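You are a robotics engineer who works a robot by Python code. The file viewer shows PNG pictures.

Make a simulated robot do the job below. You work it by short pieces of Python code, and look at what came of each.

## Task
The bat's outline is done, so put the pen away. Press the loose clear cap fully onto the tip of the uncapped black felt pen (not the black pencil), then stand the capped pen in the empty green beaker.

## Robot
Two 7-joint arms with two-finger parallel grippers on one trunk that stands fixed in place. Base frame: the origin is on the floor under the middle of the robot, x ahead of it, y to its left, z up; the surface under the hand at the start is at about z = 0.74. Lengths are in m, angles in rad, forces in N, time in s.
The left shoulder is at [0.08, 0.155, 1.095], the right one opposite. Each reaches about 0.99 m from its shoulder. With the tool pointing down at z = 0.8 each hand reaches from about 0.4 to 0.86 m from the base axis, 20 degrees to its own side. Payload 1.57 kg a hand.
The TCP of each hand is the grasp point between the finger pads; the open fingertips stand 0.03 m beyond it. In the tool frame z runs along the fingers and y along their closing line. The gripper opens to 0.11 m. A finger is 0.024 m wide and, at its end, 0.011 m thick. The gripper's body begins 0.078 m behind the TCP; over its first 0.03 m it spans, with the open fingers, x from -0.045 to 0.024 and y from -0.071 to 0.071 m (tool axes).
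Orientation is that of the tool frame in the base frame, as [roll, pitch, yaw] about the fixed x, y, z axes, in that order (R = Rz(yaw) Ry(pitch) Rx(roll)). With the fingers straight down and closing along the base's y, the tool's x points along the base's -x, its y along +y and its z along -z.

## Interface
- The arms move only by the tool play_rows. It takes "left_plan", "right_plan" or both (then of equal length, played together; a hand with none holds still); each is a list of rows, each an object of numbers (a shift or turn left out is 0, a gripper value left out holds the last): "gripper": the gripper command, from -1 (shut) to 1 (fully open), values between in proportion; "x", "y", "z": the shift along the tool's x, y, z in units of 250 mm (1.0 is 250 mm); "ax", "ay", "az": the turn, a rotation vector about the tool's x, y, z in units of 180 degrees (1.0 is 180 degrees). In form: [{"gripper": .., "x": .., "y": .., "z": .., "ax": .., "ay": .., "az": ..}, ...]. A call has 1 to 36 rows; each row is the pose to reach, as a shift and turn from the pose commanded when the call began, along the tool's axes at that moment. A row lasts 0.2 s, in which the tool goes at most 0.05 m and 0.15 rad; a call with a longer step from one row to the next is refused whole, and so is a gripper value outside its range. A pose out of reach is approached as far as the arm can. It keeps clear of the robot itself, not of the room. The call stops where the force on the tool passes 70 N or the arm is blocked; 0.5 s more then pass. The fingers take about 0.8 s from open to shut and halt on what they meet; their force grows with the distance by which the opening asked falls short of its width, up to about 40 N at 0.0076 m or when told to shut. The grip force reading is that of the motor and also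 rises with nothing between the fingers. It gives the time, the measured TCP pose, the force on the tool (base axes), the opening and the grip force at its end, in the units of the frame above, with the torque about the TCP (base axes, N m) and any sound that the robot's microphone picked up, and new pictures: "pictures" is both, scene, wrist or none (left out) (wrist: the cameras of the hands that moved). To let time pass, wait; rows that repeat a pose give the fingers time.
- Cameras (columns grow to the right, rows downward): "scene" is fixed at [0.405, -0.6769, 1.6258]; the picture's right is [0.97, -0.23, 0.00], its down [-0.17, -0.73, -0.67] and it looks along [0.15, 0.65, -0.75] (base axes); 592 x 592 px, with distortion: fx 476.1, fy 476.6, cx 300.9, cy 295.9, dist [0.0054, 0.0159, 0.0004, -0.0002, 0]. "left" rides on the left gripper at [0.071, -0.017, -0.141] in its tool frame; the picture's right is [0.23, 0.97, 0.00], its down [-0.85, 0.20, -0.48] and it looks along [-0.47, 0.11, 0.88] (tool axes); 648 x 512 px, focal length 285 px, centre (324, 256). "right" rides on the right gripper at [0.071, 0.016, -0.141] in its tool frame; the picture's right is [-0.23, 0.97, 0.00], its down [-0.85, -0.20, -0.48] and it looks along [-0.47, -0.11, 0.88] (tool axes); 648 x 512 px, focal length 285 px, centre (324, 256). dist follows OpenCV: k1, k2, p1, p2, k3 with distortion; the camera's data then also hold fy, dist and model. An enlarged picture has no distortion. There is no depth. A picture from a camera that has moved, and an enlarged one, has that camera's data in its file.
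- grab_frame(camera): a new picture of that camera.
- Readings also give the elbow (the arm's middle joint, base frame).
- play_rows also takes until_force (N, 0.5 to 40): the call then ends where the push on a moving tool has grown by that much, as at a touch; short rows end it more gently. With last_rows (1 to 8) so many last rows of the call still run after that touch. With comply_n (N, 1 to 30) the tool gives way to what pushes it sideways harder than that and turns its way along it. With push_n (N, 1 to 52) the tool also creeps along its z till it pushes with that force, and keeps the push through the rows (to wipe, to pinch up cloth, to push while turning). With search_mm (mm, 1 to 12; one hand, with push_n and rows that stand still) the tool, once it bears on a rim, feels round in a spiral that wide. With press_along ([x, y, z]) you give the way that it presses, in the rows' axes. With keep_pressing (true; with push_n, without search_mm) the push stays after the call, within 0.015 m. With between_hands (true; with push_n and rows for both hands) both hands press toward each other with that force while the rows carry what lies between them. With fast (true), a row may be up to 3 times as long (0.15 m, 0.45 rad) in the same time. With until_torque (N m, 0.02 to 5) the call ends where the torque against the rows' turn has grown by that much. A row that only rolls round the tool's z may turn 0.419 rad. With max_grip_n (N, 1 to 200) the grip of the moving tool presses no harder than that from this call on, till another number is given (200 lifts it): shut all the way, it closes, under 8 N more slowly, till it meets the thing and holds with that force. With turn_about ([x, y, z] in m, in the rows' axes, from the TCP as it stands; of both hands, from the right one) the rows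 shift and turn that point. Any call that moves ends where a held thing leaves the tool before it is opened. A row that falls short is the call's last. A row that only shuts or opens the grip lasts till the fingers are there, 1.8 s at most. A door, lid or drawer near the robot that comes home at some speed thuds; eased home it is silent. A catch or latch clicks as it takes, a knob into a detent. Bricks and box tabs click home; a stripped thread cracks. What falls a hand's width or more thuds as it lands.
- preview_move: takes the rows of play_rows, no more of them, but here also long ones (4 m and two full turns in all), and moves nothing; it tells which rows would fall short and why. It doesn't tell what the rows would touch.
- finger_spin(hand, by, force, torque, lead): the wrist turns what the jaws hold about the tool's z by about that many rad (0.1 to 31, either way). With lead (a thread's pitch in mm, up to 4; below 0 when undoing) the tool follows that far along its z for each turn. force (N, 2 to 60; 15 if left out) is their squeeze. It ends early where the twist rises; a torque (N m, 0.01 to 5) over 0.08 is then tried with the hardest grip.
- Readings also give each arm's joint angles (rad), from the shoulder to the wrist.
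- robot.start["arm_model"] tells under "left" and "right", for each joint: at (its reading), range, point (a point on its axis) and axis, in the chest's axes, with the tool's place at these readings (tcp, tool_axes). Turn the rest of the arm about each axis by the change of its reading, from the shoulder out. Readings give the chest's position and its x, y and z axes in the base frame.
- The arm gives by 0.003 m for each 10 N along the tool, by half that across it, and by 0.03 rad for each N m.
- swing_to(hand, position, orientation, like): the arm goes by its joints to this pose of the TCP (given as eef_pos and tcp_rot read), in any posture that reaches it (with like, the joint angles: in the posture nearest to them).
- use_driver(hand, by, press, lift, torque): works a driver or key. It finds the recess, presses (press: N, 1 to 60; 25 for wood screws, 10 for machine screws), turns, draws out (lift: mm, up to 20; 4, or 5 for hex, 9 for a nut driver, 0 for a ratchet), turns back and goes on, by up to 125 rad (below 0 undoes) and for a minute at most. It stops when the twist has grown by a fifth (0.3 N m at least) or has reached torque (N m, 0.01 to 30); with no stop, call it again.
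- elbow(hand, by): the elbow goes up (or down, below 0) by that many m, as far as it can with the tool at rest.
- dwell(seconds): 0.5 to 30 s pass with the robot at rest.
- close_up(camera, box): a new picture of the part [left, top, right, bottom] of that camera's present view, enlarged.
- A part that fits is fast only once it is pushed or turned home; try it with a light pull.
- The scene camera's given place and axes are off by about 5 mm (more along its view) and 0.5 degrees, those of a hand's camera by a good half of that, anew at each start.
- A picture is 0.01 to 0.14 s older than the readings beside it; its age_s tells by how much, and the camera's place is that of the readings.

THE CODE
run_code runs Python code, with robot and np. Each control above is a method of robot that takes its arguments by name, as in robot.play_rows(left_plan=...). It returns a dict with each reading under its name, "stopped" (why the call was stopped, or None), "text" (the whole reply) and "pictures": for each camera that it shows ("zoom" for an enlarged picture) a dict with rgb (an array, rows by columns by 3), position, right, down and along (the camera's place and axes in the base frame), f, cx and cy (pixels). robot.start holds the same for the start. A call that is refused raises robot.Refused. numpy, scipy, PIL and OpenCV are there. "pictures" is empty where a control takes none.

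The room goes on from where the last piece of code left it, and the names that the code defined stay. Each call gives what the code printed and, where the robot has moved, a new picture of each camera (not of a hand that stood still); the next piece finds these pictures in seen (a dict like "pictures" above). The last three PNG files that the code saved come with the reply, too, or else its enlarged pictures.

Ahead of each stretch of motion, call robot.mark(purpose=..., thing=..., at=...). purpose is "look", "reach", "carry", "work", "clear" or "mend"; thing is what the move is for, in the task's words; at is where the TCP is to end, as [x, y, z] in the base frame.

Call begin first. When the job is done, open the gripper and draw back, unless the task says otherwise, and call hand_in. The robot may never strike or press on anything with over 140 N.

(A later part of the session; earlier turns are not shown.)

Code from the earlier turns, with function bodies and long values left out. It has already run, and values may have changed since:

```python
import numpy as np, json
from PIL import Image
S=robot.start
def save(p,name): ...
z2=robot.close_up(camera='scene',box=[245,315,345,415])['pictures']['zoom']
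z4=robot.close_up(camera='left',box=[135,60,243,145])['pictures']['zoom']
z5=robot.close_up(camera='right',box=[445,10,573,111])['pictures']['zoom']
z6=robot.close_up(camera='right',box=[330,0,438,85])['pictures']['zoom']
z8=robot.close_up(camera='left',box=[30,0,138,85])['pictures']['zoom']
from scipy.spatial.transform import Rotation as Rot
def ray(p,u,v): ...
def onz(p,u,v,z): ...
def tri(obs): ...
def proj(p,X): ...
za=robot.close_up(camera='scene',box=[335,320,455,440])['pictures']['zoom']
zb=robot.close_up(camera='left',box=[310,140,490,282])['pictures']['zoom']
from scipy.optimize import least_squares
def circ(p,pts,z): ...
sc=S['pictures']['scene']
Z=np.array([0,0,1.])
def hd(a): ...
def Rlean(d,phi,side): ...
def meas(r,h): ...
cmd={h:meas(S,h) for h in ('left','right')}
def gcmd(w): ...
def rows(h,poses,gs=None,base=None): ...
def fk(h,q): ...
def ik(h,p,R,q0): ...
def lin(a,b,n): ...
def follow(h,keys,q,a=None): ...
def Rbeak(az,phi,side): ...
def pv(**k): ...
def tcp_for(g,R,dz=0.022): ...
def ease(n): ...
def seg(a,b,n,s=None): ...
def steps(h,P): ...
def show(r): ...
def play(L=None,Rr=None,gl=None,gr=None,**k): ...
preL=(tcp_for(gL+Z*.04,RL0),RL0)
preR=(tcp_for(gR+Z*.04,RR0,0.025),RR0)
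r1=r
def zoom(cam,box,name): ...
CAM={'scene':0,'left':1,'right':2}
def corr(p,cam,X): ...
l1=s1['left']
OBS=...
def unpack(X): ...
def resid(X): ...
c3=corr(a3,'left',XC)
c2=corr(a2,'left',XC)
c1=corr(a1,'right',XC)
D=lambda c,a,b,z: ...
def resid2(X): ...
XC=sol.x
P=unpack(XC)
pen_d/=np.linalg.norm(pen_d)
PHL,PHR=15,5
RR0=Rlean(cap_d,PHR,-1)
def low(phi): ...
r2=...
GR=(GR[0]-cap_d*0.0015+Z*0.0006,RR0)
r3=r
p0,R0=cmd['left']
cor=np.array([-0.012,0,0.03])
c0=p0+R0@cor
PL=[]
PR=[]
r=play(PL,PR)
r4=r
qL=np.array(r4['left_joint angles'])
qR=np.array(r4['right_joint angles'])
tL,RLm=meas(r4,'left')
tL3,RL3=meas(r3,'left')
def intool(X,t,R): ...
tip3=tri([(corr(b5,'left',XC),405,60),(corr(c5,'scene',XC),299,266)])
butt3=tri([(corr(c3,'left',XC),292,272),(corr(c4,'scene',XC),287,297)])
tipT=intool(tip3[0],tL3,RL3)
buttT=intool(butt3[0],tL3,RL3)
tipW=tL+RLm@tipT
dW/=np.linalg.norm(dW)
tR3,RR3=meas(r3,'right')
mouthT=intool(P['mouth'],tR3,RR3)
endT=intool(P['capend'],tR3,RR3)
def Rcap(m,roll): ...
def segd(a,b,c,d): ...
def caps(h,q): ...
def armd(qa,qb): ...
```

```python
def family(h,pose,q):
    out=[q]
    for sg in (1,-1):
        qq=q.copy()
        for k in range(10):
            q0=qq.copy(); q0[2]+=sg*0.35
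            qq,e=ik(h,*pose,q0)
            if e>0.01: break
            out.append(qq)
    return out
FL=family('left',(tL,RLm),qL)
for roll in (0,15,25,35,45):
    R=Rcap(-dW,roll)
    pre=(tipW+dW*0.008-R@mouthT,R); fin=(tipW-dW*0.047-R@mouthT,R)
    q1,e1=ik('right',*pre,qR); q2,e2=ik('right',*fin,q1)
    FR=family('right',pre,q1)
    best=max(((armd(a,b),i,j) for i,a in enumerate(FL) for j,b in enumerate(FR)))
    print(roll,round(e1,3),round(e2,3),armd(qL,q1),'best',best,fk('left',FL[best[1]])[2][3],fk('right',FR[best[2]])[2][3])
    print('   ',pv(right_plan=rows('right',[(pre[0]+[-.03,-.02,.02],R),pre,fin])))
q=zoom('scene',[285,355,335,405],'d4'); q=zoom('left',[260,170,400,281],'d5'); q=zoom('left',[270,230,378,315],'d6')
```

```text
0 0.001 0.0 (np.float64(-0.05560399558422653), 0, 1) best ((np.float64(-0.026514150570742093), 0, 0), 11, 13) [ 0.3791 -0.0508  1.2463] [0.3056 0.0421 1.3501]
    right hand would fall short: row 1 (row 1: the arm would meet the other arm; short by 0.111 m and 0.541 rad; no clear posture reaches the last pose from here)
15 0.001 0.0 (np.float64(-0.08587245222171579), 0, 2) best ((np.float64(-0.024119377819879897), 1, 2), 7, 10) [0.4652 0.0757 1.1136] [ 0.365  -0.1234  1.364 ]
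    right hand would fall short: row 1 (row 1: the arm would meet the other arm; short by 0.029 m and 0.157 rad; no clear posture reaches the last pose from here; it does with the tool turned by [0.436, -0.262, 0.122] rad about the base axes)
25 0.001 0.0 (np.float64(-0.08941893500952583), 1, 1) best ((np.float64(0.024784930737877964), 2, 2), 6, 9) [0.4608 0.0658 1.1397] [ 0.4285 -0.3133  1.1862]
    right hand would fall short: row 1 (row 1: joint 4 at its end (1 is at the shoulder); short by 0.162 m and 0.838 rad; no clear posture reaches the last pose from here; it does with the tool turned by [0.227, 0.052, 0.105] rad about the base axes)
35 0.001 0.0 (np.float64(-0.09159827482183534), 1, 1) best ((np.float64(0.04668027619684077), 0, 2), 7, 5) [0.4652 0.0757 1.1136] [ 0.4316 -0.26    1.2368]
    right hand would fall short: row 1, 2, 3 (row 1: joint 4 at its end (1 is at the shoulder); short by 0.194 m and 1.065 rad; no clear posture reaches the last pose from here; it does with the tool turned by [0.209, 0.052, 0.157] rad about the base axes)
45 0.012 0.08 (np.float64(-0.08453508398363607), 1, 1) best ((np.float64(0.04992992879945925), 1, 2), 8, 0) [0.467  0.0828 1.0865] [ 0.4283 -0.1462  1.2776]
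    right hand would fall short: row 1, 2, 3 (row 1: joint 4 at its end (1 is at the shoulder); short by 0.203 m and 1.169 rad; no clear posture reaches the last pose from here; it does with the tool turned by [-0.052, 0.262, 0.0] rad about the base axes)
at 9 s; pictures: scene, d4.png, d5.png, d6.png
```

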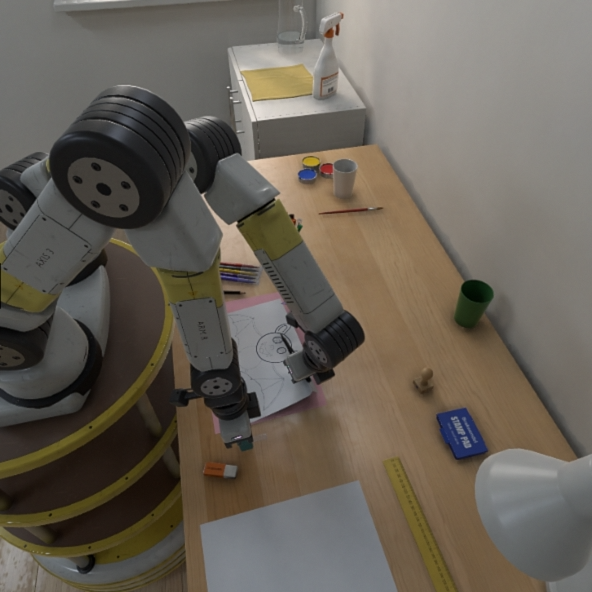

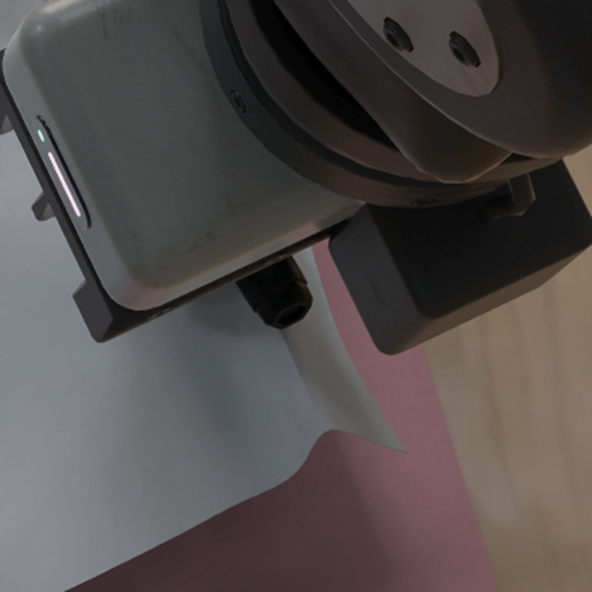

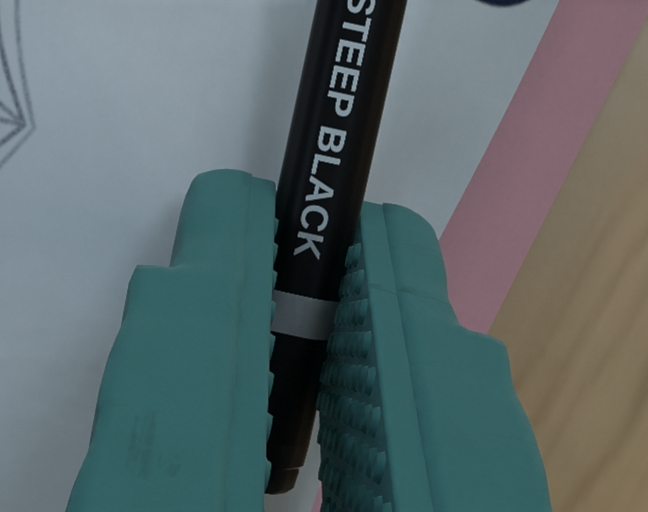

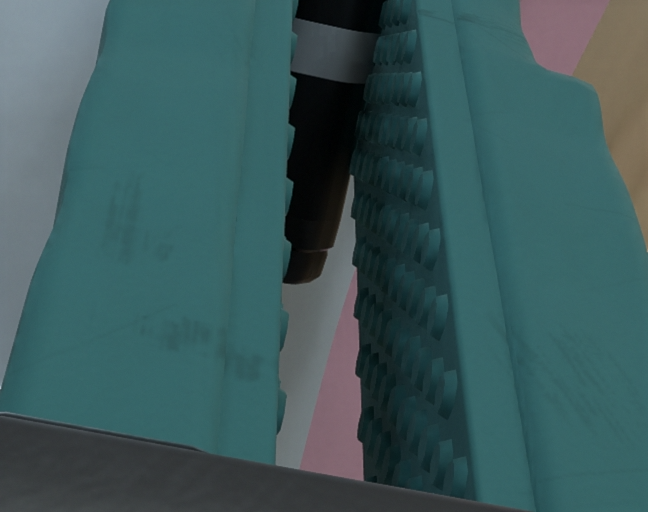

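```python
R=Rlean(pen_d,17,1); cN=c0.copy(); cN[2]=0.7428
tgt=(cN-R@cor,R); print(tgt[0])
PL=seg(cmd['left'],tgt,5,[0.15,0.45,0.75,0.93,1.0])
robot.mark(purpose='mend',thing='drawing sheet caught with the black felt pen',at=tgt[0].tolist())
r=play(PL)
if abs(r['left_ft_force'][2])<6:
    r=play([tgt]*5,gl=[gcmd(0.016),gcmd(0.026),gcmd(0.036),gcmd(0.042),gcmd(0.042)]); r5=r
    print(r['left_mean force'])
q=zoom('scene',[250,320,345,415],'e1'); q=zoom('left',[280,10,420,121],'e2'); q=zoom('left',[250,150,410,276],'e3')
```

```text
[ 0.5354 -0.1536  0.775 ]
t 10.6 stopped None
left [ 0.5347 -0.1528  0.7727] dp [-0.7393  0.7605 -2.2976] drot [0.0018 0.0021 0.0035] F [0.0, 1.2, 0.2] T [-0.01, 0.01, 0.0] w 0.0098 gf 39.9
right [ 0.3883 -0.2705  0.7958] dp [ 0.57   -0.4745 -0.0317] drot [-0.0036  0.0022  0.0016] F [1.2, -0.6, -0.3] T [-0.02, 0.01, -0.04] w 0.0116 gf 39.9
t 12.4 stopped None
left [ 0.5349 -0.1524  0.7727] dp [-0.5393  1.1605 -2.2976] drot [ 0.004   0.0016 -0.0018] F [0.1, 0.6, -1.2] T [-0.01, -0.02, 0.01] w 0.0423 gf 0.0
right [ 0.3883 -0.2705  0.7958] dp [ 0.57   -0.4745 -0.0317] drot [-0.0036  0.0022  0.0016] F [-0.5, 0.2, -0.2] T [-0.01, 0.0, 0.02] w 0.0116 gf 40.4
[-0.11, 0.04, 0.46]
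at 12 s; pictures: scene, left, e1.png, e2.png, e3.png
```

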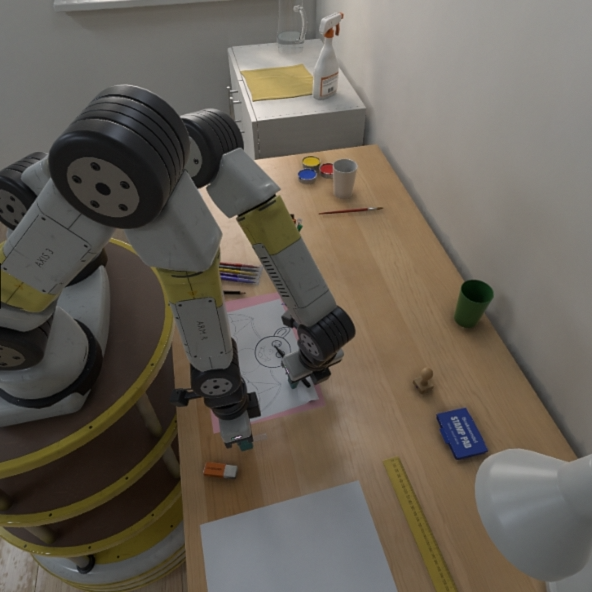

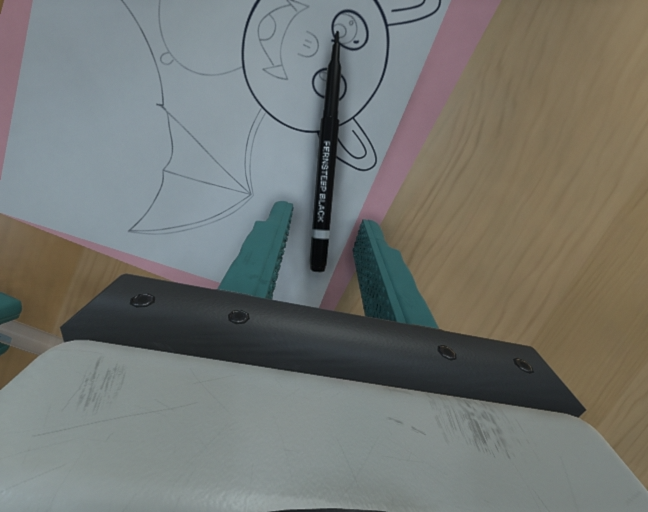

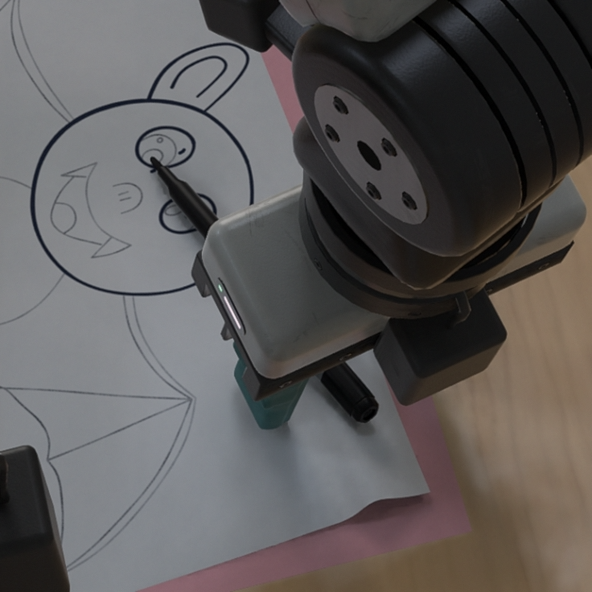

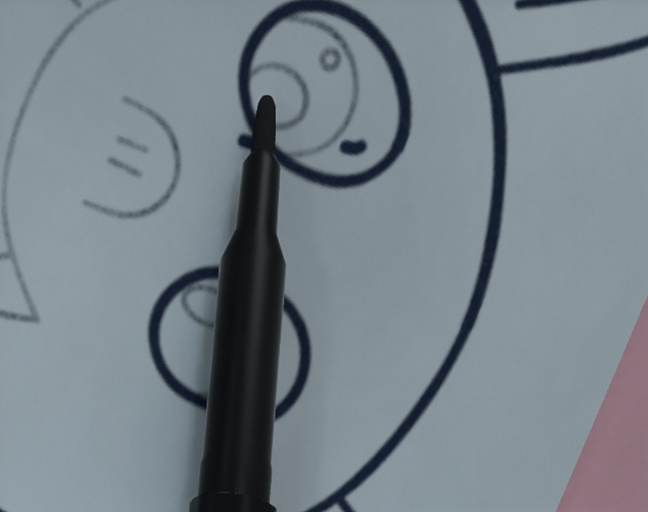

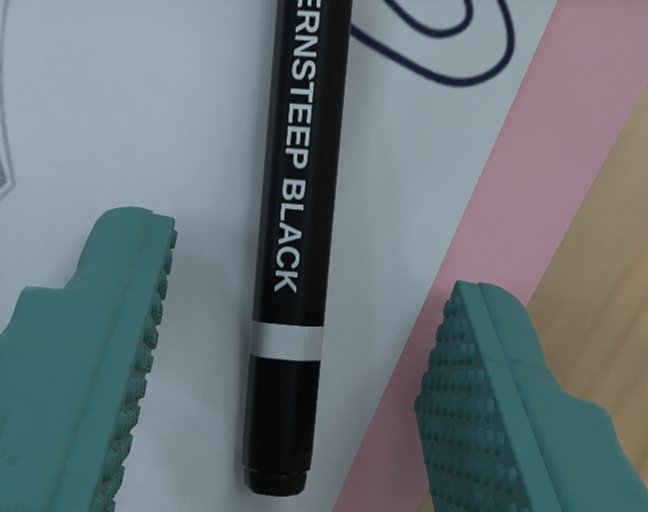

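```python
s5=dict(seen); print(r5['text'])
q=zoom('scene',[275,360,335,420],'e4'); q=zoom('scene',[250,320,310,380],'e5'); q=zoom('right',[530,255,648,348],'e6')
C=lambda p,c:corr(p,c,XC)
print('tip',tri([(C(e2,'left'),266,96),(C(e1,'scene'),152,157)]))
print('butt',tri([(C(e3,'left'),276,490),(C(e1,'scene'),368,414)]))
print('eye',tri([(C(e2,'left'),330,60),(C(e1,'scene'),160,140)]))
print('wing',tri([(C(e3,'left'),11,183),(C(e1,'scene'),191,399)]))
print('old tip/butt same method',tri([(C(a3,'left'),372.5,122),(C(z2,'scene'),208,160)]),tri([(C(a2,'left'),241,421),(C(z2,'scene'),377,433)]))
t5,R5=meas(r5,'left')
for sx in (-1,1):
    X=t5+R5@np.array([sx*0.012,-(0.0212+0.011),0.03]); print(X,proj(C(e4,'scene'),X))
    X=t5+R5@np.array([sx*0.012,-(0.0212+0.001),0.03]); print(X,proj(C(e4,'scene'),X))
```

```text
time_s: 12.4
left_eef_pos: [0.5349, -0.1524, 0.7727]
left_tcp_rot: [-3.141, -0.301, 1.828]
left_ft_force: [0.1, 0.6, -1.2]
left_mean force: [-0.11, 0.04, 0.46]
left_wrist_torque: [-0.01, -0.02, 0.01]
left_gripper_width: 0.0423
left_grip_force: 0.0
left_joint angles: [-0.532, 1.154, 0.187, 1.436, -0.585, 0.998, -0.241]
left_elbow: [0.3979, -0.0176, 1.25]
right_eef_pos: [0.3883, -0.2705, 0.7958]
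right_tcp_rot: [-3.138, 0.085, -3.132]
right_ft_force: [-0.5, 0.2, -0.2]
right_mean force: [0.0, 0.11, -0.11]
right_wrist_torque: [-0.01, 0.0, 0.02]
right_gripper_width: 0.0116
right_grip_force: 40.4
right_joint angles: [0.162, 0.595, -0.262, 2.498, -0.328, -0.082, -0.058]
right_elbow: [0.324, -0.2562, 1.3871]
left joints allow a turn about the tool's z of: [2.967, -3.142]
chest position: [0.084, -0.0017, 1.0957]
chest axes: [[1.0, 0.0, -0.0033], [0.0, 1.0, 0.0012], [0.0033, -0.0012, 1.0]]
tip (array([ 0.4902, -0.0386,  0.7382]), array([0.0001, 0.0001]))
butt (array([ 0.5418, -0.1691,  0.7488]), array([0.0012, 0.0012]))
eye (array([ 0.495 , -0.0292,  0.7349]), array([0.0002, 0.0002]))
wing (array([ 0.4844, -0.1448,  0.7401]), array([0.0011, 0.0011]))
old tip/butt same method (array([ 0.5044, -0.0363,  0.7433]), array([0., 0.])) (array([ 0.54  , -0.1705,  0.7443]), array([0.0004, 0.0004]))
[ 0.5044 -0.1631  0.7405] [166.8736 290.0527]
[ 0.5141 -0.1605  0.7405] [207.6266 271.2659]
[ 0.4986 -0.1409  0.7476] [118.6865 192.2202]
[ 0.5082 -0.1384  0.7476] [159.2632 173.877 ]
at 12 s; pictures: e4.png, e5.png, e6.png
```

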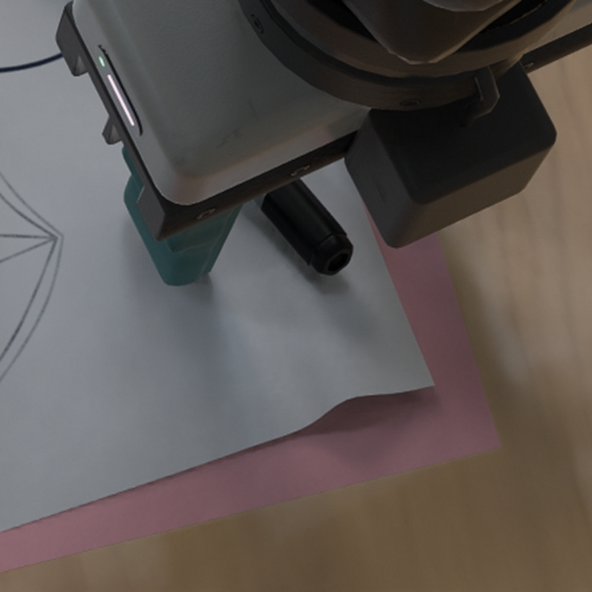

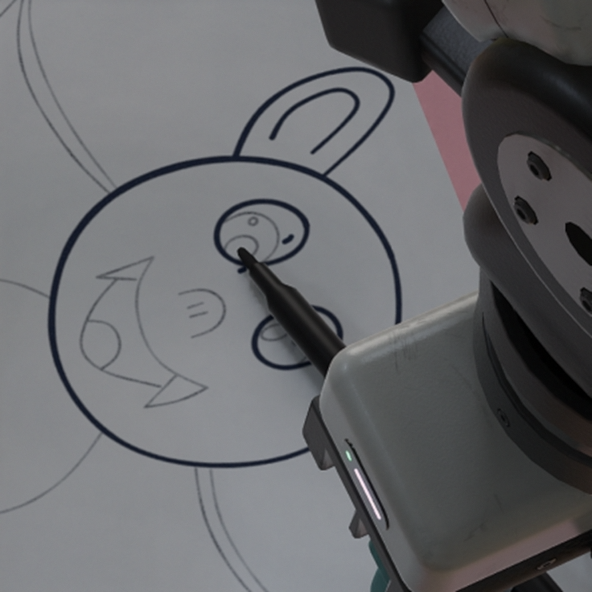

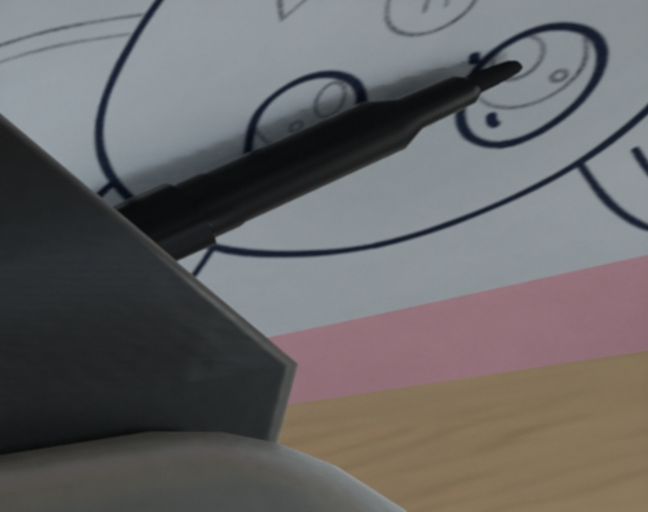

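```python
print('tip 3cam',tri([(C(e2,'left'),266,96),(C(e5,'scene'),241,250),(C(e6,'right'),521,66)]),'eye',tri([(C(e2,'left'),330,60),(C(e5,'scene'),253,221),(C(e6,'right'),558.5,76)]))
butt5=np.array([0.5418,-0.1695,0.7495]); tip5=np.array([0.4900,-0.0415,0.7425])
pd2=tip5-butt5; pd2[2]=0; pd2/=np.linalg.norm(pd2); print(np.degrees(np.arctan2(pd2[1],pd2[0])))
g5=butt5+(tip5-butt5)*0.028/0.138
PH=7; R=Rlean(pd2,PH,1)
dz=(0.7448+low(PH)-g5[2])/np.cos(np.radians(PH))
GL2=(tcp_for(g5,R,dz)+np.array([0.0004,-0.0005,0.0018]),R); print(GL2[0],dz)
robot.mark(purpose='mend',thing='black felt pen',at=GL2[0].tolist())
p0=cmd['left'][0]
PL=seg(cmd['left'],GL2,4,[0.1,0.45,0.85,1.0]); PL[0]=(PL[0][0]+Z*0.003,PL[0][1]); PL[1]=(PL[1][0]+Z*0.002,PL[1][1])
r=play(PL); r6=r
t6,R6=meas(r6,'left'); print('low corner',t6+R6@cor)
q=zoom('scene',[250,320,345,415],'f1'); q=zoom('left',[290,10,430,121],'f2'); q=zoom('left',[240,160,400,286],'f3')
```

```text
tip 3cam (array([ 0.4906, -0.042 ,  0.7429]), array([0.001 , 0.0009, 0.0009])) eye (array([ 0.4953, -0.0339,  0.7415]), array([0.0009, 0.0012, 0.0011]))
112.03256387845474
[ 0.533  -0.1472  0.7778] 0.028169074535163267
t 13.7 stopped None
left [ 0.534  -0.1468  0.7781] dp [1.0223 0.4112 0.2612] drot [ 0.0036 -0.0013 -0.0027] F [-0.3, -0.7, 0.2] T [0.02, 0.02, -0.04] w 0.0423 gf 0.0
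right [ 0.3884 -0.2705  0.7958] dp [ 0.67   -0.4745 -0.0317] drot [-0.0036  0.0022  0.0016] F [0.1, -0.1, -0.1] T [0.0, 0.0, -0.03] w 0.0116 gf 39.7
low corner [ 0.5371 -0.1543  0.7468]
at 14 s; pictures: scene, left, f1.png, f2.png, f3.png
```

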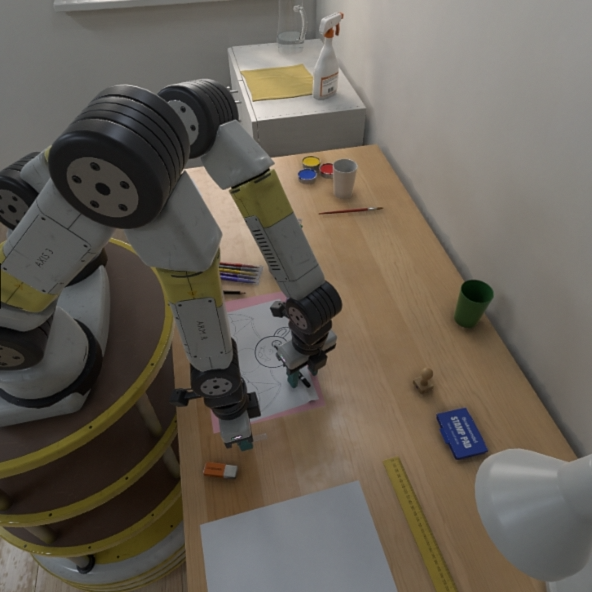

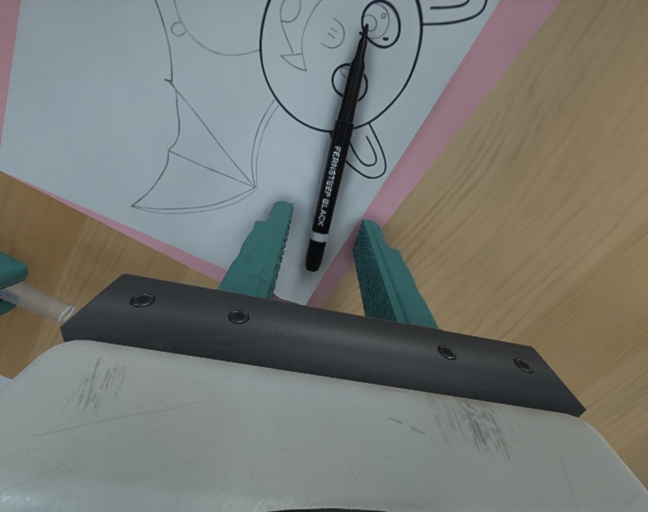

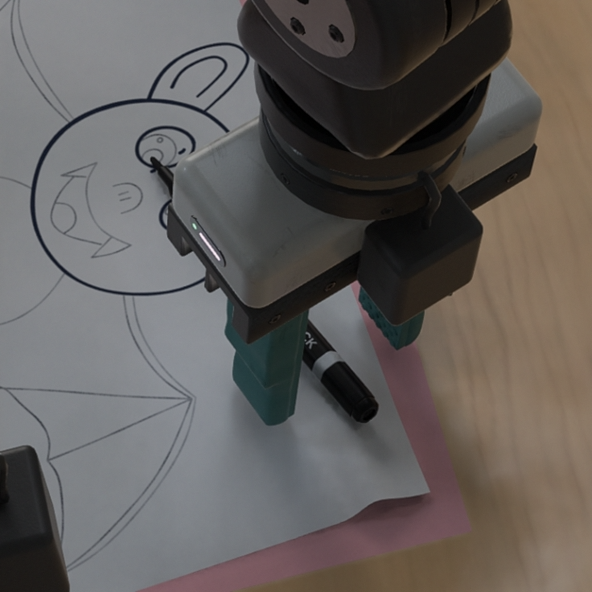

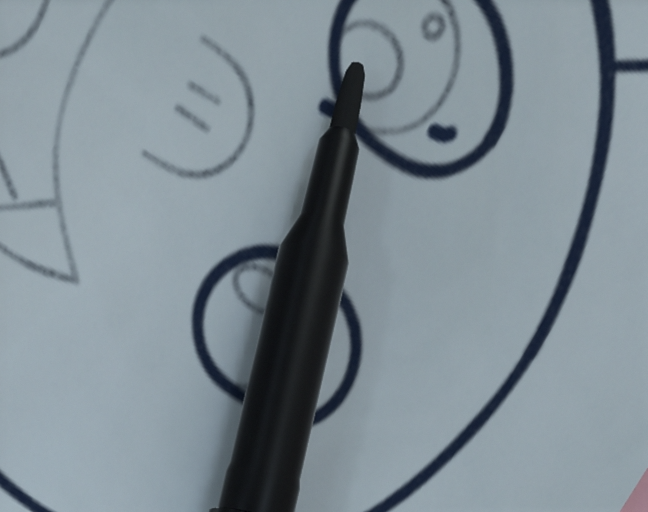

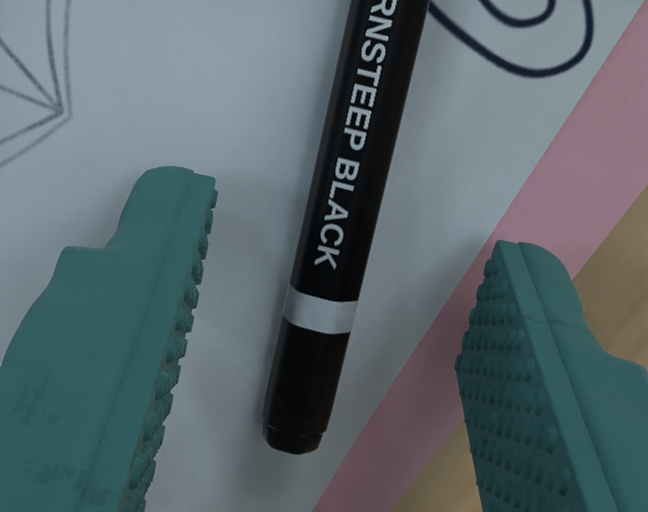

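```python
q=zoom('scene',[280,352,325,397],'f4')
from PIL import ImageDraw
cs=C(f4,'scene'); im=Image.fromarray(f4['rgb']).convert('RGB'); im=Image.fromarray(np.clip((np.asarray(im)/255.)**0.6*255,0,255).astype(np.uint8)); dr=ImageDraw.Draw(im)
w=r6['left_gripper_width']/2
for sy in (-1,1):
  for sx in (-1,1):
    for yy in (w+0.0008,w+0.011):
        X=t6+R6@np.array([sx*0.0117,sy*yy,0.03]); u,v=proj(cs,X); print(sy,sx,round(yy,4),X,(round(u),round(v))); dr.ellipse([u-2,v-2,u+2,v+2],fill='red')
o,dd=ray(C(f3,'left'),291,446)
for zz in (0.742,0.746,0.750,0.754):
    X=o+dd*(zz-o[2])/dd[2]; u,v=proj(cs,X); print(zz,X,intool(X,t6,R6),(round(u),round(v))); dr.ellipse([u-2,v-2,u+2,v+2],fill='yellow')
o,dd=ray(C(f3,'left'),320,311)
for zz in (0.742,0.746,0.750,0.754):
    X=o+dd*(zz-o[2])/dd[2]; u,v=proj(cs,X); print(zz,X,intool(X,t6,R6),(round(u),round(v))); dr.ellipse([u-2,v-2,u+2,v+2],fill='lime')
im.save('f4o.png')
print('eye',tri([(C(f2,'left'),433,26.5),(C(e5,'scene'),253,221)]),'tip',tri([(C(f2,'left'),357,62),(C(e5,'scene'),241,250)]),'wing',tri([(C(f3,'left'),62,111),(C(e4,'scene'),56,237)]))
```

```text
-1 -1 0.0219 [ 0.5166 -0.1623  0.7468] (229, 452)
-1 -1 0.0321 [ 0.5072 -0.1661  0.7468] (177, 484)
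-1 1 0.0219 [ 0.508  -0.1407  0.7497] (148, 342)
-1 1 0.0321 [ 0.4985 -0.1445  0.7497] (97, 373)
1 -1 0.0219 [ 0.5574 -0.1459  0.7469] (447, 319)
1 -1 0.0321 [ 0.5668 -0.1421  0.747 ] (496, 288)
1 1 0.0219 [ 0.5487 -0.1243  0.7498] (365, 212)
1 1 0.0321 [ 0.5582 -0.1205  0.7499] (415, 182)
0.742 [ 0.5449 -0.1718  0.742 ] [-0.0315  0.0007  0.0324] (411, 483)
0.746 [ 0.5439 -0.1703  0.746 ] [-0.0293  0.0003  0.0287] (403, 463)
0.75 [ 0.5429 -0.1687  0.75  ] [-0.027  -0.      0.0249] (395, 444)
0.754 [ 0.5419 -0.1672  0.754 ] [-0.0247 -0.0004  0.0212] (387, 424)
0.742 [ 0.5354 -0.1492  0.742 ] [-0.0073  0.0003  0.0355] (322, 378)
0.746 [ 0.5346 -0.1482  0.746 ] [-0.0055 -0.      0.0317] (316, 361)
0.75 [ 0.5338 -0.1472  0.75  ] [-0.0038 -0.0004  0.0278] (310, 343)
0.754 [ 0.533  -0.1462  0.754 ] [-0.0021 -0.0007  0.024 ] (304, 326)
eye (array([ 0.4953, -0.0319,  0.7383]), array([0.0009, 0.0009])) tip (array([ 0.4906, -0.0397,  0.7387]), array([0.0006, 0.0006])) wing (array([ 0.4844, -0.145 ,  0.7408]), array([0.0009, 0.0009]))
at 14 s; pictures: f4.png, f4o.png
```

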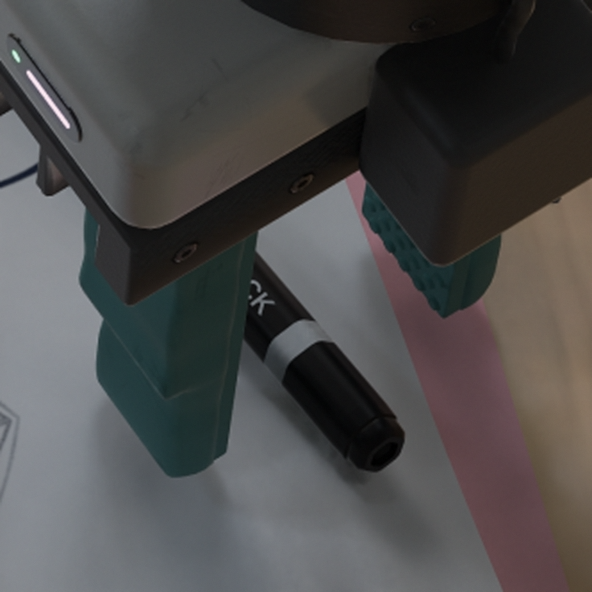

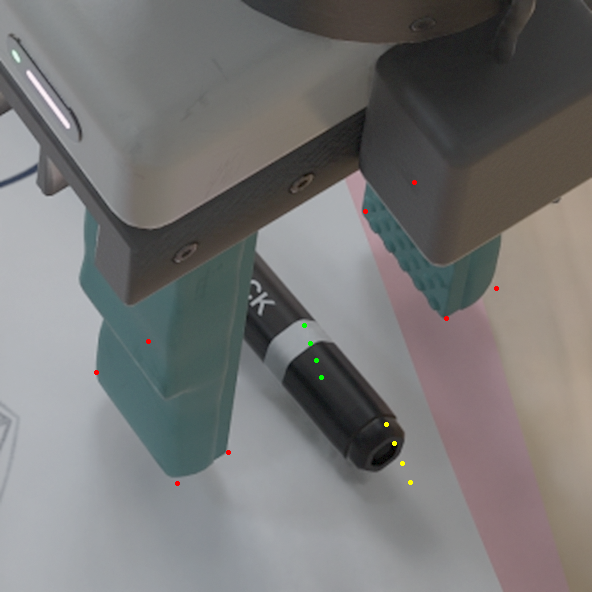

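```python
def camtool(p,h,rd):
    t,R=meas(rd,h); return R.T@(p['position']-t),R.T@np.column_stack([p['right'],p['down'],p['along']])
for nm,p,rd in (('zb',zb,S),('a2',a2,r1),('b2',b2,r2),('b4',b4,r3),('d5',d5,r4),('e3',e3,r5),('f3',f3,r6)):
    a,b=camtool(p,'left',rd); print(nm,a,b[:,2],b[:,0],p['f'],p['cx'],p['cy'])
for nm,p,rd in (('z5',z5,S),('a1',a1,r1),('b1',b1,r2),('b3',b3,r3),('e6',e6,r5)):
    a,b=camtool(p,'right',rd); print(nm,a,b[:,2],b[:,0],p['f'],p['cx'],p['cy'])
for sy in (-1,1):
  for sx in (-1,1):
    X=t6+R6@np.array([sx*0.0117,sy*(w+0.0008),0.03]); print(sy,sx,proj(C(f3,'left'),X))
```

```text
zb [ 0.069  -0.0172 -0.1403] [-0.4653  0.1093  0.8783] [ 0.2275  0.9738 -0.0006] 1027.2 50.4 418.0
a2 [ 0.0692 -0.0159 -0.1416] [-0.4657  0.1061  0.8785] [0.2274 0.9738 0.0029] 1316.1 296.3 396.7
b2 [ 0.0697 -0.0148 -0.1415] [-0.4666  0.1087  0.8777] [0.2303 0.973  0.002 ] 1316.1 296.3 396.7
b4 [ 0.0702 -0.0168 -0.1414] [-0.4665  0.1114  0.8775] [ 0.2272  0.9739 -0.003 ] 1316.1 296.3 396.7
d5 [ 0.0704 -0.0164 -0.1399] [-0.465   0.1113  0.8783] [ 0.2268  0.9739 -0.0033] 1316.1 296.3 396.7
e3 [ 0.0693 -0.0147 -0.1431] [-0.4656  0.1085  0.8783] [ 0.2261  0.9741 -0.0004] 1155.6 299.7 430.1
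f3 [ 0.0701 -0.015  -0.1399] [-0.4668  0.1105  0.8774] [ 0.2278  0.9737 -0.0013] 1155.6 340.2 389.6
z5 [ 0.0696  0.0185 -0.1397] [-0.465  -0.1084  0.8787] [-0.2291  0.9734 -0.0012] 1444.5 -612.6 1245.7
a1 [ 0.0713  0.0179 -0.1418] [-0.4658 -0.1078  0.8783] [-0.226   0.9742 -0.0003] 1316.1 296.3 419.7
b1 [ 0.0706  0.0163 -0.1414] [-0.465  -0.1078  0.8786] [-0.2258  0.9741  0.0002] 1316.1 296.3 419.7
b3 [ 0.0707  0.0163 -0.1408] [-0.4662 -0.1094  0.8779] [-0.2295  0.9734 -0.0006] 1316.1 296.3 327.5
e6 [ 0.07    0.0177 -0.1402] [-0.4662 -0.1054  0.8783] [-0.2265  0.9741 -0.0034] 1566.9 -1131.3 6.1
-1 -1 [175.8361 322.0331]
-1 1 [200.7592 182.5538]
1 -1 [444.5276 376.5811]
1 1 [485.4158 244.3627]
at 14 s; pictures: none, as the robot has not moved
```

```python
def orth(M): u,_,v=np.linalg.svd(M); return u@v
NOM={}
for h,sg in (('left',1),('right',-1)):
    al=np.array([-0.4658,sg*0.1088,0.8781]); ri=np.array([sg*0.2277,0.9737,0]); NOM[h]=(np.array([0.070,-sg*0.0165,-0.141]),orth(np.column_stack([ri,np.cross(al,ri),al])))
NOM['scene']=(np.array(sc['position']),orth(np.column_stack([sc['right'],sc['down'],sc['along']])))
def from_cam(p,h):
    Cm=orth(np.column_stack([p['right'],p['down'],p['along']])); R=Cm@NOM[h][1].T; return p['position']-R@NOM[h][0],R
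def avgpose(L):
    return np.mean([a for a,b in L],0),orth(np.mean([b for a,b in L],0))
STOP={}
def addstop(key,h,rd,p,c=None): STOP[key]=avgpose([meas(rd,h),from_cam(p,h)]+([c] if c else []))
addstop('L0','left',S,z4);addstop('R0','right',S,z5);addstop('L1','left',r1,a2,preL);addstop('R1','right',r1,a1,preR)
addstop('L2','left',r2,b2);addstop('R2','right',r2,b1);addstop('R3','right',r3,b3,GR);addstop('R4','right',r5,e6,cmd['right']);addstop('L5','left',r5,e3,tgt);addstop('L6','left',r6,f3,GL2)
picstop={id(p):k for k,ps in {'L0':[z4,z8,zb],'R0':[z5,z6],'L1':[a2,a3,a5,l1],'R1':[a1,a4,a6],'L2':[b2],'R2':[b1],'R3':[b3],'R4':[e6],'L5':[e2,e3],'L6':[f2,f3]}.items() for p in ps}
OB={k:(v[0],list(v[1])) for k,v in OBS.items()}
OB['wing'][1].append((b2,'left',35,76,3)); OB['butt'][1].append((b2,'left',256,470,4)); OB['capend'][1].append((b1,'right',284,206,2))
OB['eye2']=(2,[(e2,'left',330,60,1),(f2,'left',433,26.5,1),(e5,'scene',253,221,1),(e6,'right',558.5,76,1)])
OB['ink']=(2,[(e2,'left',353.5,147.5,1),(f2,'left',442.5,133,1),(e5,'scene',288,239,1),(e6,'right',493,120,1)])
OB['fang2']=(2,[(e2,'left',38,321,1),(f2,'left',76,280,1),(e5,'scene',206,387,1),(e6,'right',283,19,1.5)])
OB['wing2']=(0,[(e3,'left',11,183,2),(f3,'left',62,111,1),(e4,'scene',56,237,1)])
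OB['tip2']=(0,[(e2,'left',266,96,1.5),(f2,'left',357,62,1.5),(e5,'scene',240,248,2),(e6,'right',521,66,1.5)])
OB['butt2']=(0,[(e3,'left',276,489,3),(f3,'left',292,444,3),(f4,'scene',384,454,2)])
# points fixed in a tool: (pic,cam,stop of that tool,opening,sx,sy,uv,sigma)
FG=[(a2,'left','L1',.0402,1,-1,(162,156),1.5),(a2,'left','L1',.0402,1,1,(468,224),1.5),(zb,'left','L0',.1099,1,1,(375,325),1.5),
(b2,'left','L2',.0258,1,-1,(217,168),1.5),(b2,'left','L2',.0258,1,1,(414,213),1.5),(f3,'left','L6',.0423,1,-1,(215,178),1.5),(f3,'left','L6',.0423,1,1,(498,240),1.5),
(zb,'left','L0',.1099,-1,1,(331,437),4),(a2,'left','L1',.0402,-1,1,(423,373),4),
(a1,'right','R1',.0399,1,-1,(146,252),1.5),(a1,'right','R1',.0399,1,1,(446,186),1.5),(b1,'right','R2',.0248,1,-1,(197,241),1.5),(b1,'right','R2',.0248,1,1,(391,197),1.5),
(f4,'scene','L6',.0423,-1,-1,(227,452),2),(f4,'scene','L6',.0423,-1,1,(444,317),2),(e4,'scene','L5',.0423,-1,-1,(208,275),2),(za,'scene','R0',.11,1,1,(82,215),2)]
def build():
    global sk,pk,i0,i1
    sk=list(STOP); pk=list(OB); i0=21; i1=i0+6*len(sk)
def spose(X,k):
    e=X[i0+6*sk.index(k):][:6]; return STOP[k][0]+e[:3],Rot.from_rotvec(e[3:]).as_matrix()@STOP[k][1]
def mount(X,cam):
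    e=X[6*CAM[cam]:][:6]; o,M=NOM[cam]; return o+M@e[:3],M@Rot.from_rotvec(e[3:]).as_matrix()
def pcam(p,cam,X,pose=None):
    o,M=mount(X,cam)
    if cam!='scene':
        t,R=pose if pose is not None else spose(X,picstop[id(p)]); o=t+R@o; M=R@M
    q={k:p[k] for k in p if k in('f','fy','cx','cy','dist')}; q['position']=o; q['right'],q['down'],q['along']=M.T; return q
def res3(X):
    res=[]
    for j,nm in enumerate(pk):
        Pw=X[i1+3*j:i1+3*j+3]; fl,ob=OB[nm]
        for p,cam,u,v,sg in ob: res+=list((proj(pcam(p,cam,X),Pw)-[u,v])/sg)
        if fl: res.append((Pw[2]-X[18])/(0.0002 if fl==1 else 0.0007))
    for p,cam,k,w_,sx,sy,uv,sg in FG:
        t,R=spose(X,k); res+=list((proj(pcam(p,cam,X),t+R@np.array([sx*X[19],sy*(w_/2+X[20]),0.03]))-uv)/sg)
    res+=list(X[:6]/[.005,.005,.01,.009,.009,.009])+list(X[6:18]/(([.003]*3+[.005]*3)*2))+[(X[19]-0.012)/0.0007,(X[20]-0.001)/0.0005]
    res+=list(X[i0:i1]/(([.0006]*3+[.002]*3)*len(sk)))
    return np.array(res)
build()
X0=np.r_[np.zeros(18),0.739,0.012,0.001,np.zeros(6*len(sk)),np.concatenate([tri([(o[0],o[2],o[3]) for o in OB[nm][1]])[0] for nm in pk])]
sol=least_squares(res3,X0,x_scale=0.001); XB=sol.x; sd=np.sqrt(np.diag(np.linalg.inv(sol.jac.T@sol.jac)))
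print('cost',sol.cost,len(sol.fun)-len(XB),np.abs(sol.fun).max()); print(XB[:18].reshape(3,6),'\n',sd[:18].reshape(3,6)); print('paper',XB[18:21],sd[18])
for k in sk: print(k,spose(XB,k)[0],XB[i0+6*sk.index(k):][:6])
PB={nm:XB[i1+3*j:i1+3*j+3] for j,nm in enumerate(pk)}
for k in PB: print(k,PB[k])
T6=spose(XB,'L6'); print('in tool',intool(PB['tip2'],*T6),intool(PB['butt2'],*T6),np.linalg.norm(PB['tip2']-PB['butt2']),np.linalg.norm(PB['tip']-PB['butt']))
print('corner now',T6[0]+T6[1]@cor,'at touch',spose(XB,'L2')[0]+spose(XB,'L2')[1]@cor,'at release',spose(XB,'L5')[0]+spose(XB,'L5')[1]@cor)
```

```text
cost 39.18689086234502 136 2.0714693042753347
[[-0.0032 -0.0042 -0.0136 -0.0016  0.0021 -0.0015]
 [ 0.     -0.0016  0.0035 -0.0015 -0.0008  0.0054]
 [-0.0024 -0.0016  0.0001 -0.0008  0.0001 -0.0036]] 
 [[0.0021 0.002  0.0019 0.002  0.002  0.0022]
 [0.0004 0.0005 0.0006 0.0024 0.002  0.0017]
 [0.0004 0.0005 0.0009 0.0025 0.0022 0.0018]]
paper [0.7404 0.0118 0.0009] 0.0006944309389691602
L0 [0.5272 0.132  1.1511] [-0.0001 -0.0004 -0.0004  0.0001  0.0001  0.0008]
R0 [ 0.5812 -0.3623  1.0586] [ 0.0003 -0.0006  0.0004 -0.0001  0.0001  0.0003]
L1 [ 0.5368 -0.1535  0.8093] [ 0.0005 -0.0001 -0.0003 -0.0005 -0.0003  0.0003]
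R1 [ 0.3933 -0.2675  0.8148] [ 0.0009 -0.0002  0.0006  0.0005 -0.0013 -0.0006]
L2 [ 0.5344 -0.1516  0.773 ] [-0.0011  0.0002  0.0002  0.0001  0.0005  0.0005]
R2 [ 0.3891 -0.2698  0.7716] [-0.      0.0004 -0.      0.0001 -0.     -0.0001]
R3 [ 0.3873 -0.2694  0.7714] [-0. -0. -0. -0.  0. -0.]
R4 [ 0.3878 -0.2696  0.7953] [-0.0003  0.0001 -0.0002 -0.0009  0.0008  0.0011]
L5 [ 0.5356 -0.1531  0.7738] [-0.0002 -0.0001 -0.0002  0.0004  0.0002 -0.0036]
L6 [ 0.5343 -0.146   0.7776] [ 0.0001  0.0007 -0.0001 -0.0002 -0.0004  0.0008]
wing [ 0.4888 -0.137   0.7404]
eye [ 0.5071 -0.0262  0.7404]
wtip [ 0.4271 -0.1877  0.7405]
wmid [ 0.4357 -0.1441  0.7404]
fang [ 0.4851 -0.0675  0.7403]
wc1 [ 0.3534 -0.2056  0.7405]
pc1 [ 0.3323 -0.2223  0.7404]
wc2 [ 0.5595 -0.1948  0.7405]
tip [ 0.505  -0.0377  0.7454]
butt [ 0.5401 -0.1712  0.747 ]
mouth [ 0.4301 -0.2702  0.7451]
capend [ 0.376  -0.2702  0.745 ]
eye2 [ 0.4948 -0.0336  0.7413]
ink [ 0.5019 -0.0406  0.7413]
fang2 [ 0.4755 -0.0764  0.7401]
wing2 [ 0.484  -0.1458  0.7428]
tip2 [ 0.4899 -0.0416  0.7429]
butt2 [ 0.5415 -0.1698  0.7497]
in tool [ 0.1083 -0.0022  0.0484] [-0.0279 -0.0023  0.0246] 0.13825468139453434 0.13801583684124696
corner now [ 0.5375 -0.1536  0.7463] at touch [ 0.5354 -0.1554  0.7409] at release [ 0.5362 -0.1556  0.7416]
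at 14 s; pictures: none, as the robot has not moved
```

```python
GL3=(cmd['left'][0]+cmd['left'][1][:,1]*(-0.0022)-Z*0.0013,cmd['left'][1])
robot.mark(purpose='mend',thing='black felt pen',at=GL3[0].tolist())
r=play([GL3]*7,gl=[gcmd(0.034),gcmd(0.025),gcmd(0.017),gcmd(0.0125),gcmd(0.008),-1,-1]); r7=r
print(r['left_mean force'])
q=zoom('scene',[250,320,345,415],'g1'); q=zoom('left',[290,10,430,121],'g2'); q=zoom('left',[240,160,400,286],'g3')
```

```text
t 15.4 stopped None
left [ 0.5314 -0.1481  0.7765] dp [ 0.4617 -0.0635 -0.0388] drot [ 0.0022  0.0047 -0.0009] F [0.1, 0.6, 0.4] T [-0.01, 0.02, -0.02] w 0.0094 gf 39.5
right [ 0.3883 -0.2705  0.7958] dp [ 0.57   -0.4745 -0.0317] drot [-0.0036  0.0022  0.0016] F [0.5, 0.6, -0.1] T [0.02, 0.03, 0.04] w 0.0116 gf 40.0
[0.06, 0.04, 0.13]
at 15 s; pictures: scene, left, g1.png, g2.png, g3.png
```

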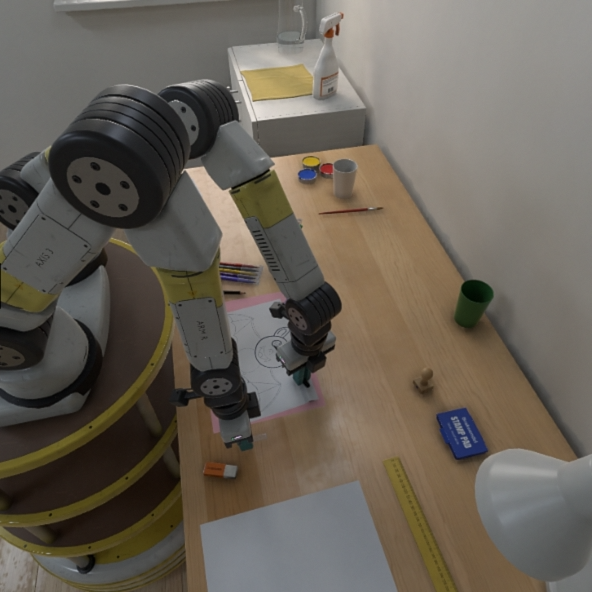

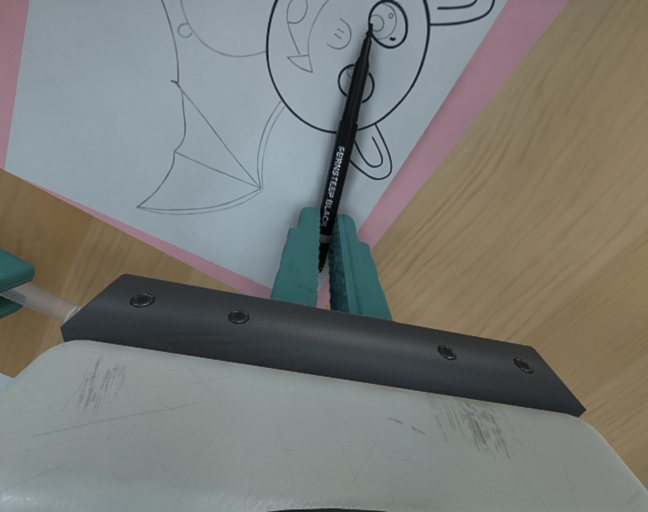

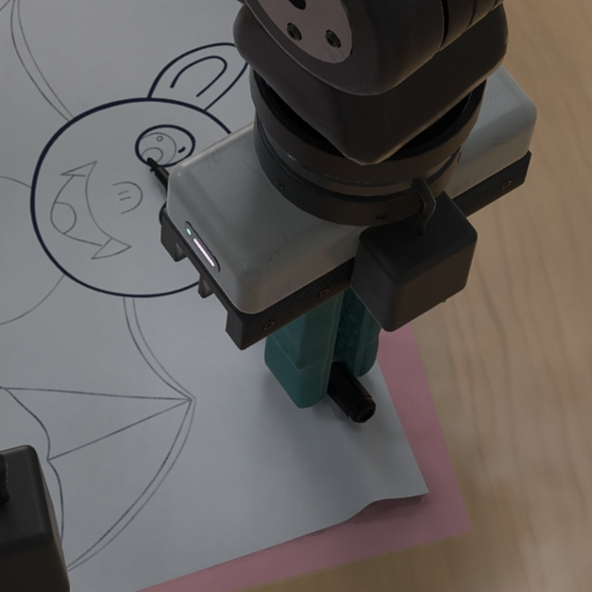

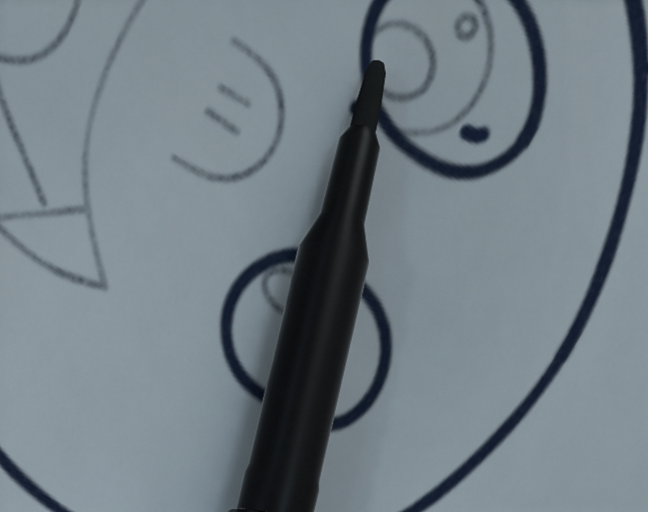

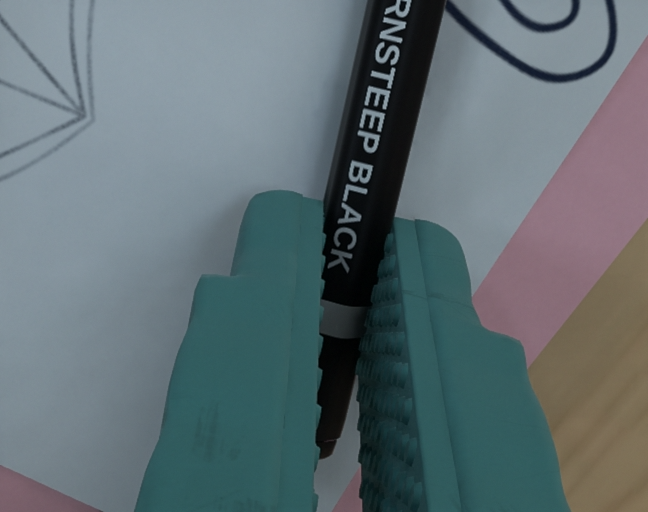

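```python
q=zoom('scene',[280,352,325,397],'g4'); q=zoom('scene',[255,325,300,370],'g5'); q=zoom('right',[530,255,648,348],'g6')
addstop('L7','left',r7,g2,GL3)
R=Rlean(pd2,10,1); c7=GL3[0]+GL3[1]@cor
UP=(c7+Z*0.025-R@cor,R)
robot.mark(purpose='carry',thing='black felt pen',at=UP[0].tolist())
r=play(seg(cmd['left'],UP,3,[0.2,0.65,1.0])); r8=r
q=zoom('scene',[250,320,345,415],'h1'); q=zoom('left',[290,10,430,121],'h2'); q=zoom('scene',[280,345,325,390],'h3')
addstop('L8','left',r8,h2,UP)
```

```text
t 16.4 stopped None
left [ 0.5304 -0.1476  0.8015] dp [-1.1559  1.9625 -0.428 ] drot [-0.0018  0.0031 -0.0047] F [-0.2, -0.3, 0.1] T [-0.04, 0.0, -0.01] w 0.0088 gf 39.2
right [ 0.3883 -0.2705  0.7959] dp [ 0.57   -0.4745  0.0683] drot [-0.0036  0.0022  0.0016] F [0.1, 0.0, -0.8] T [0.0, 0.0, 0.03] w 0.0116 gf 39.9
at 16 s; pictures: scene, left, h1.png, h2.png, h3.png
```

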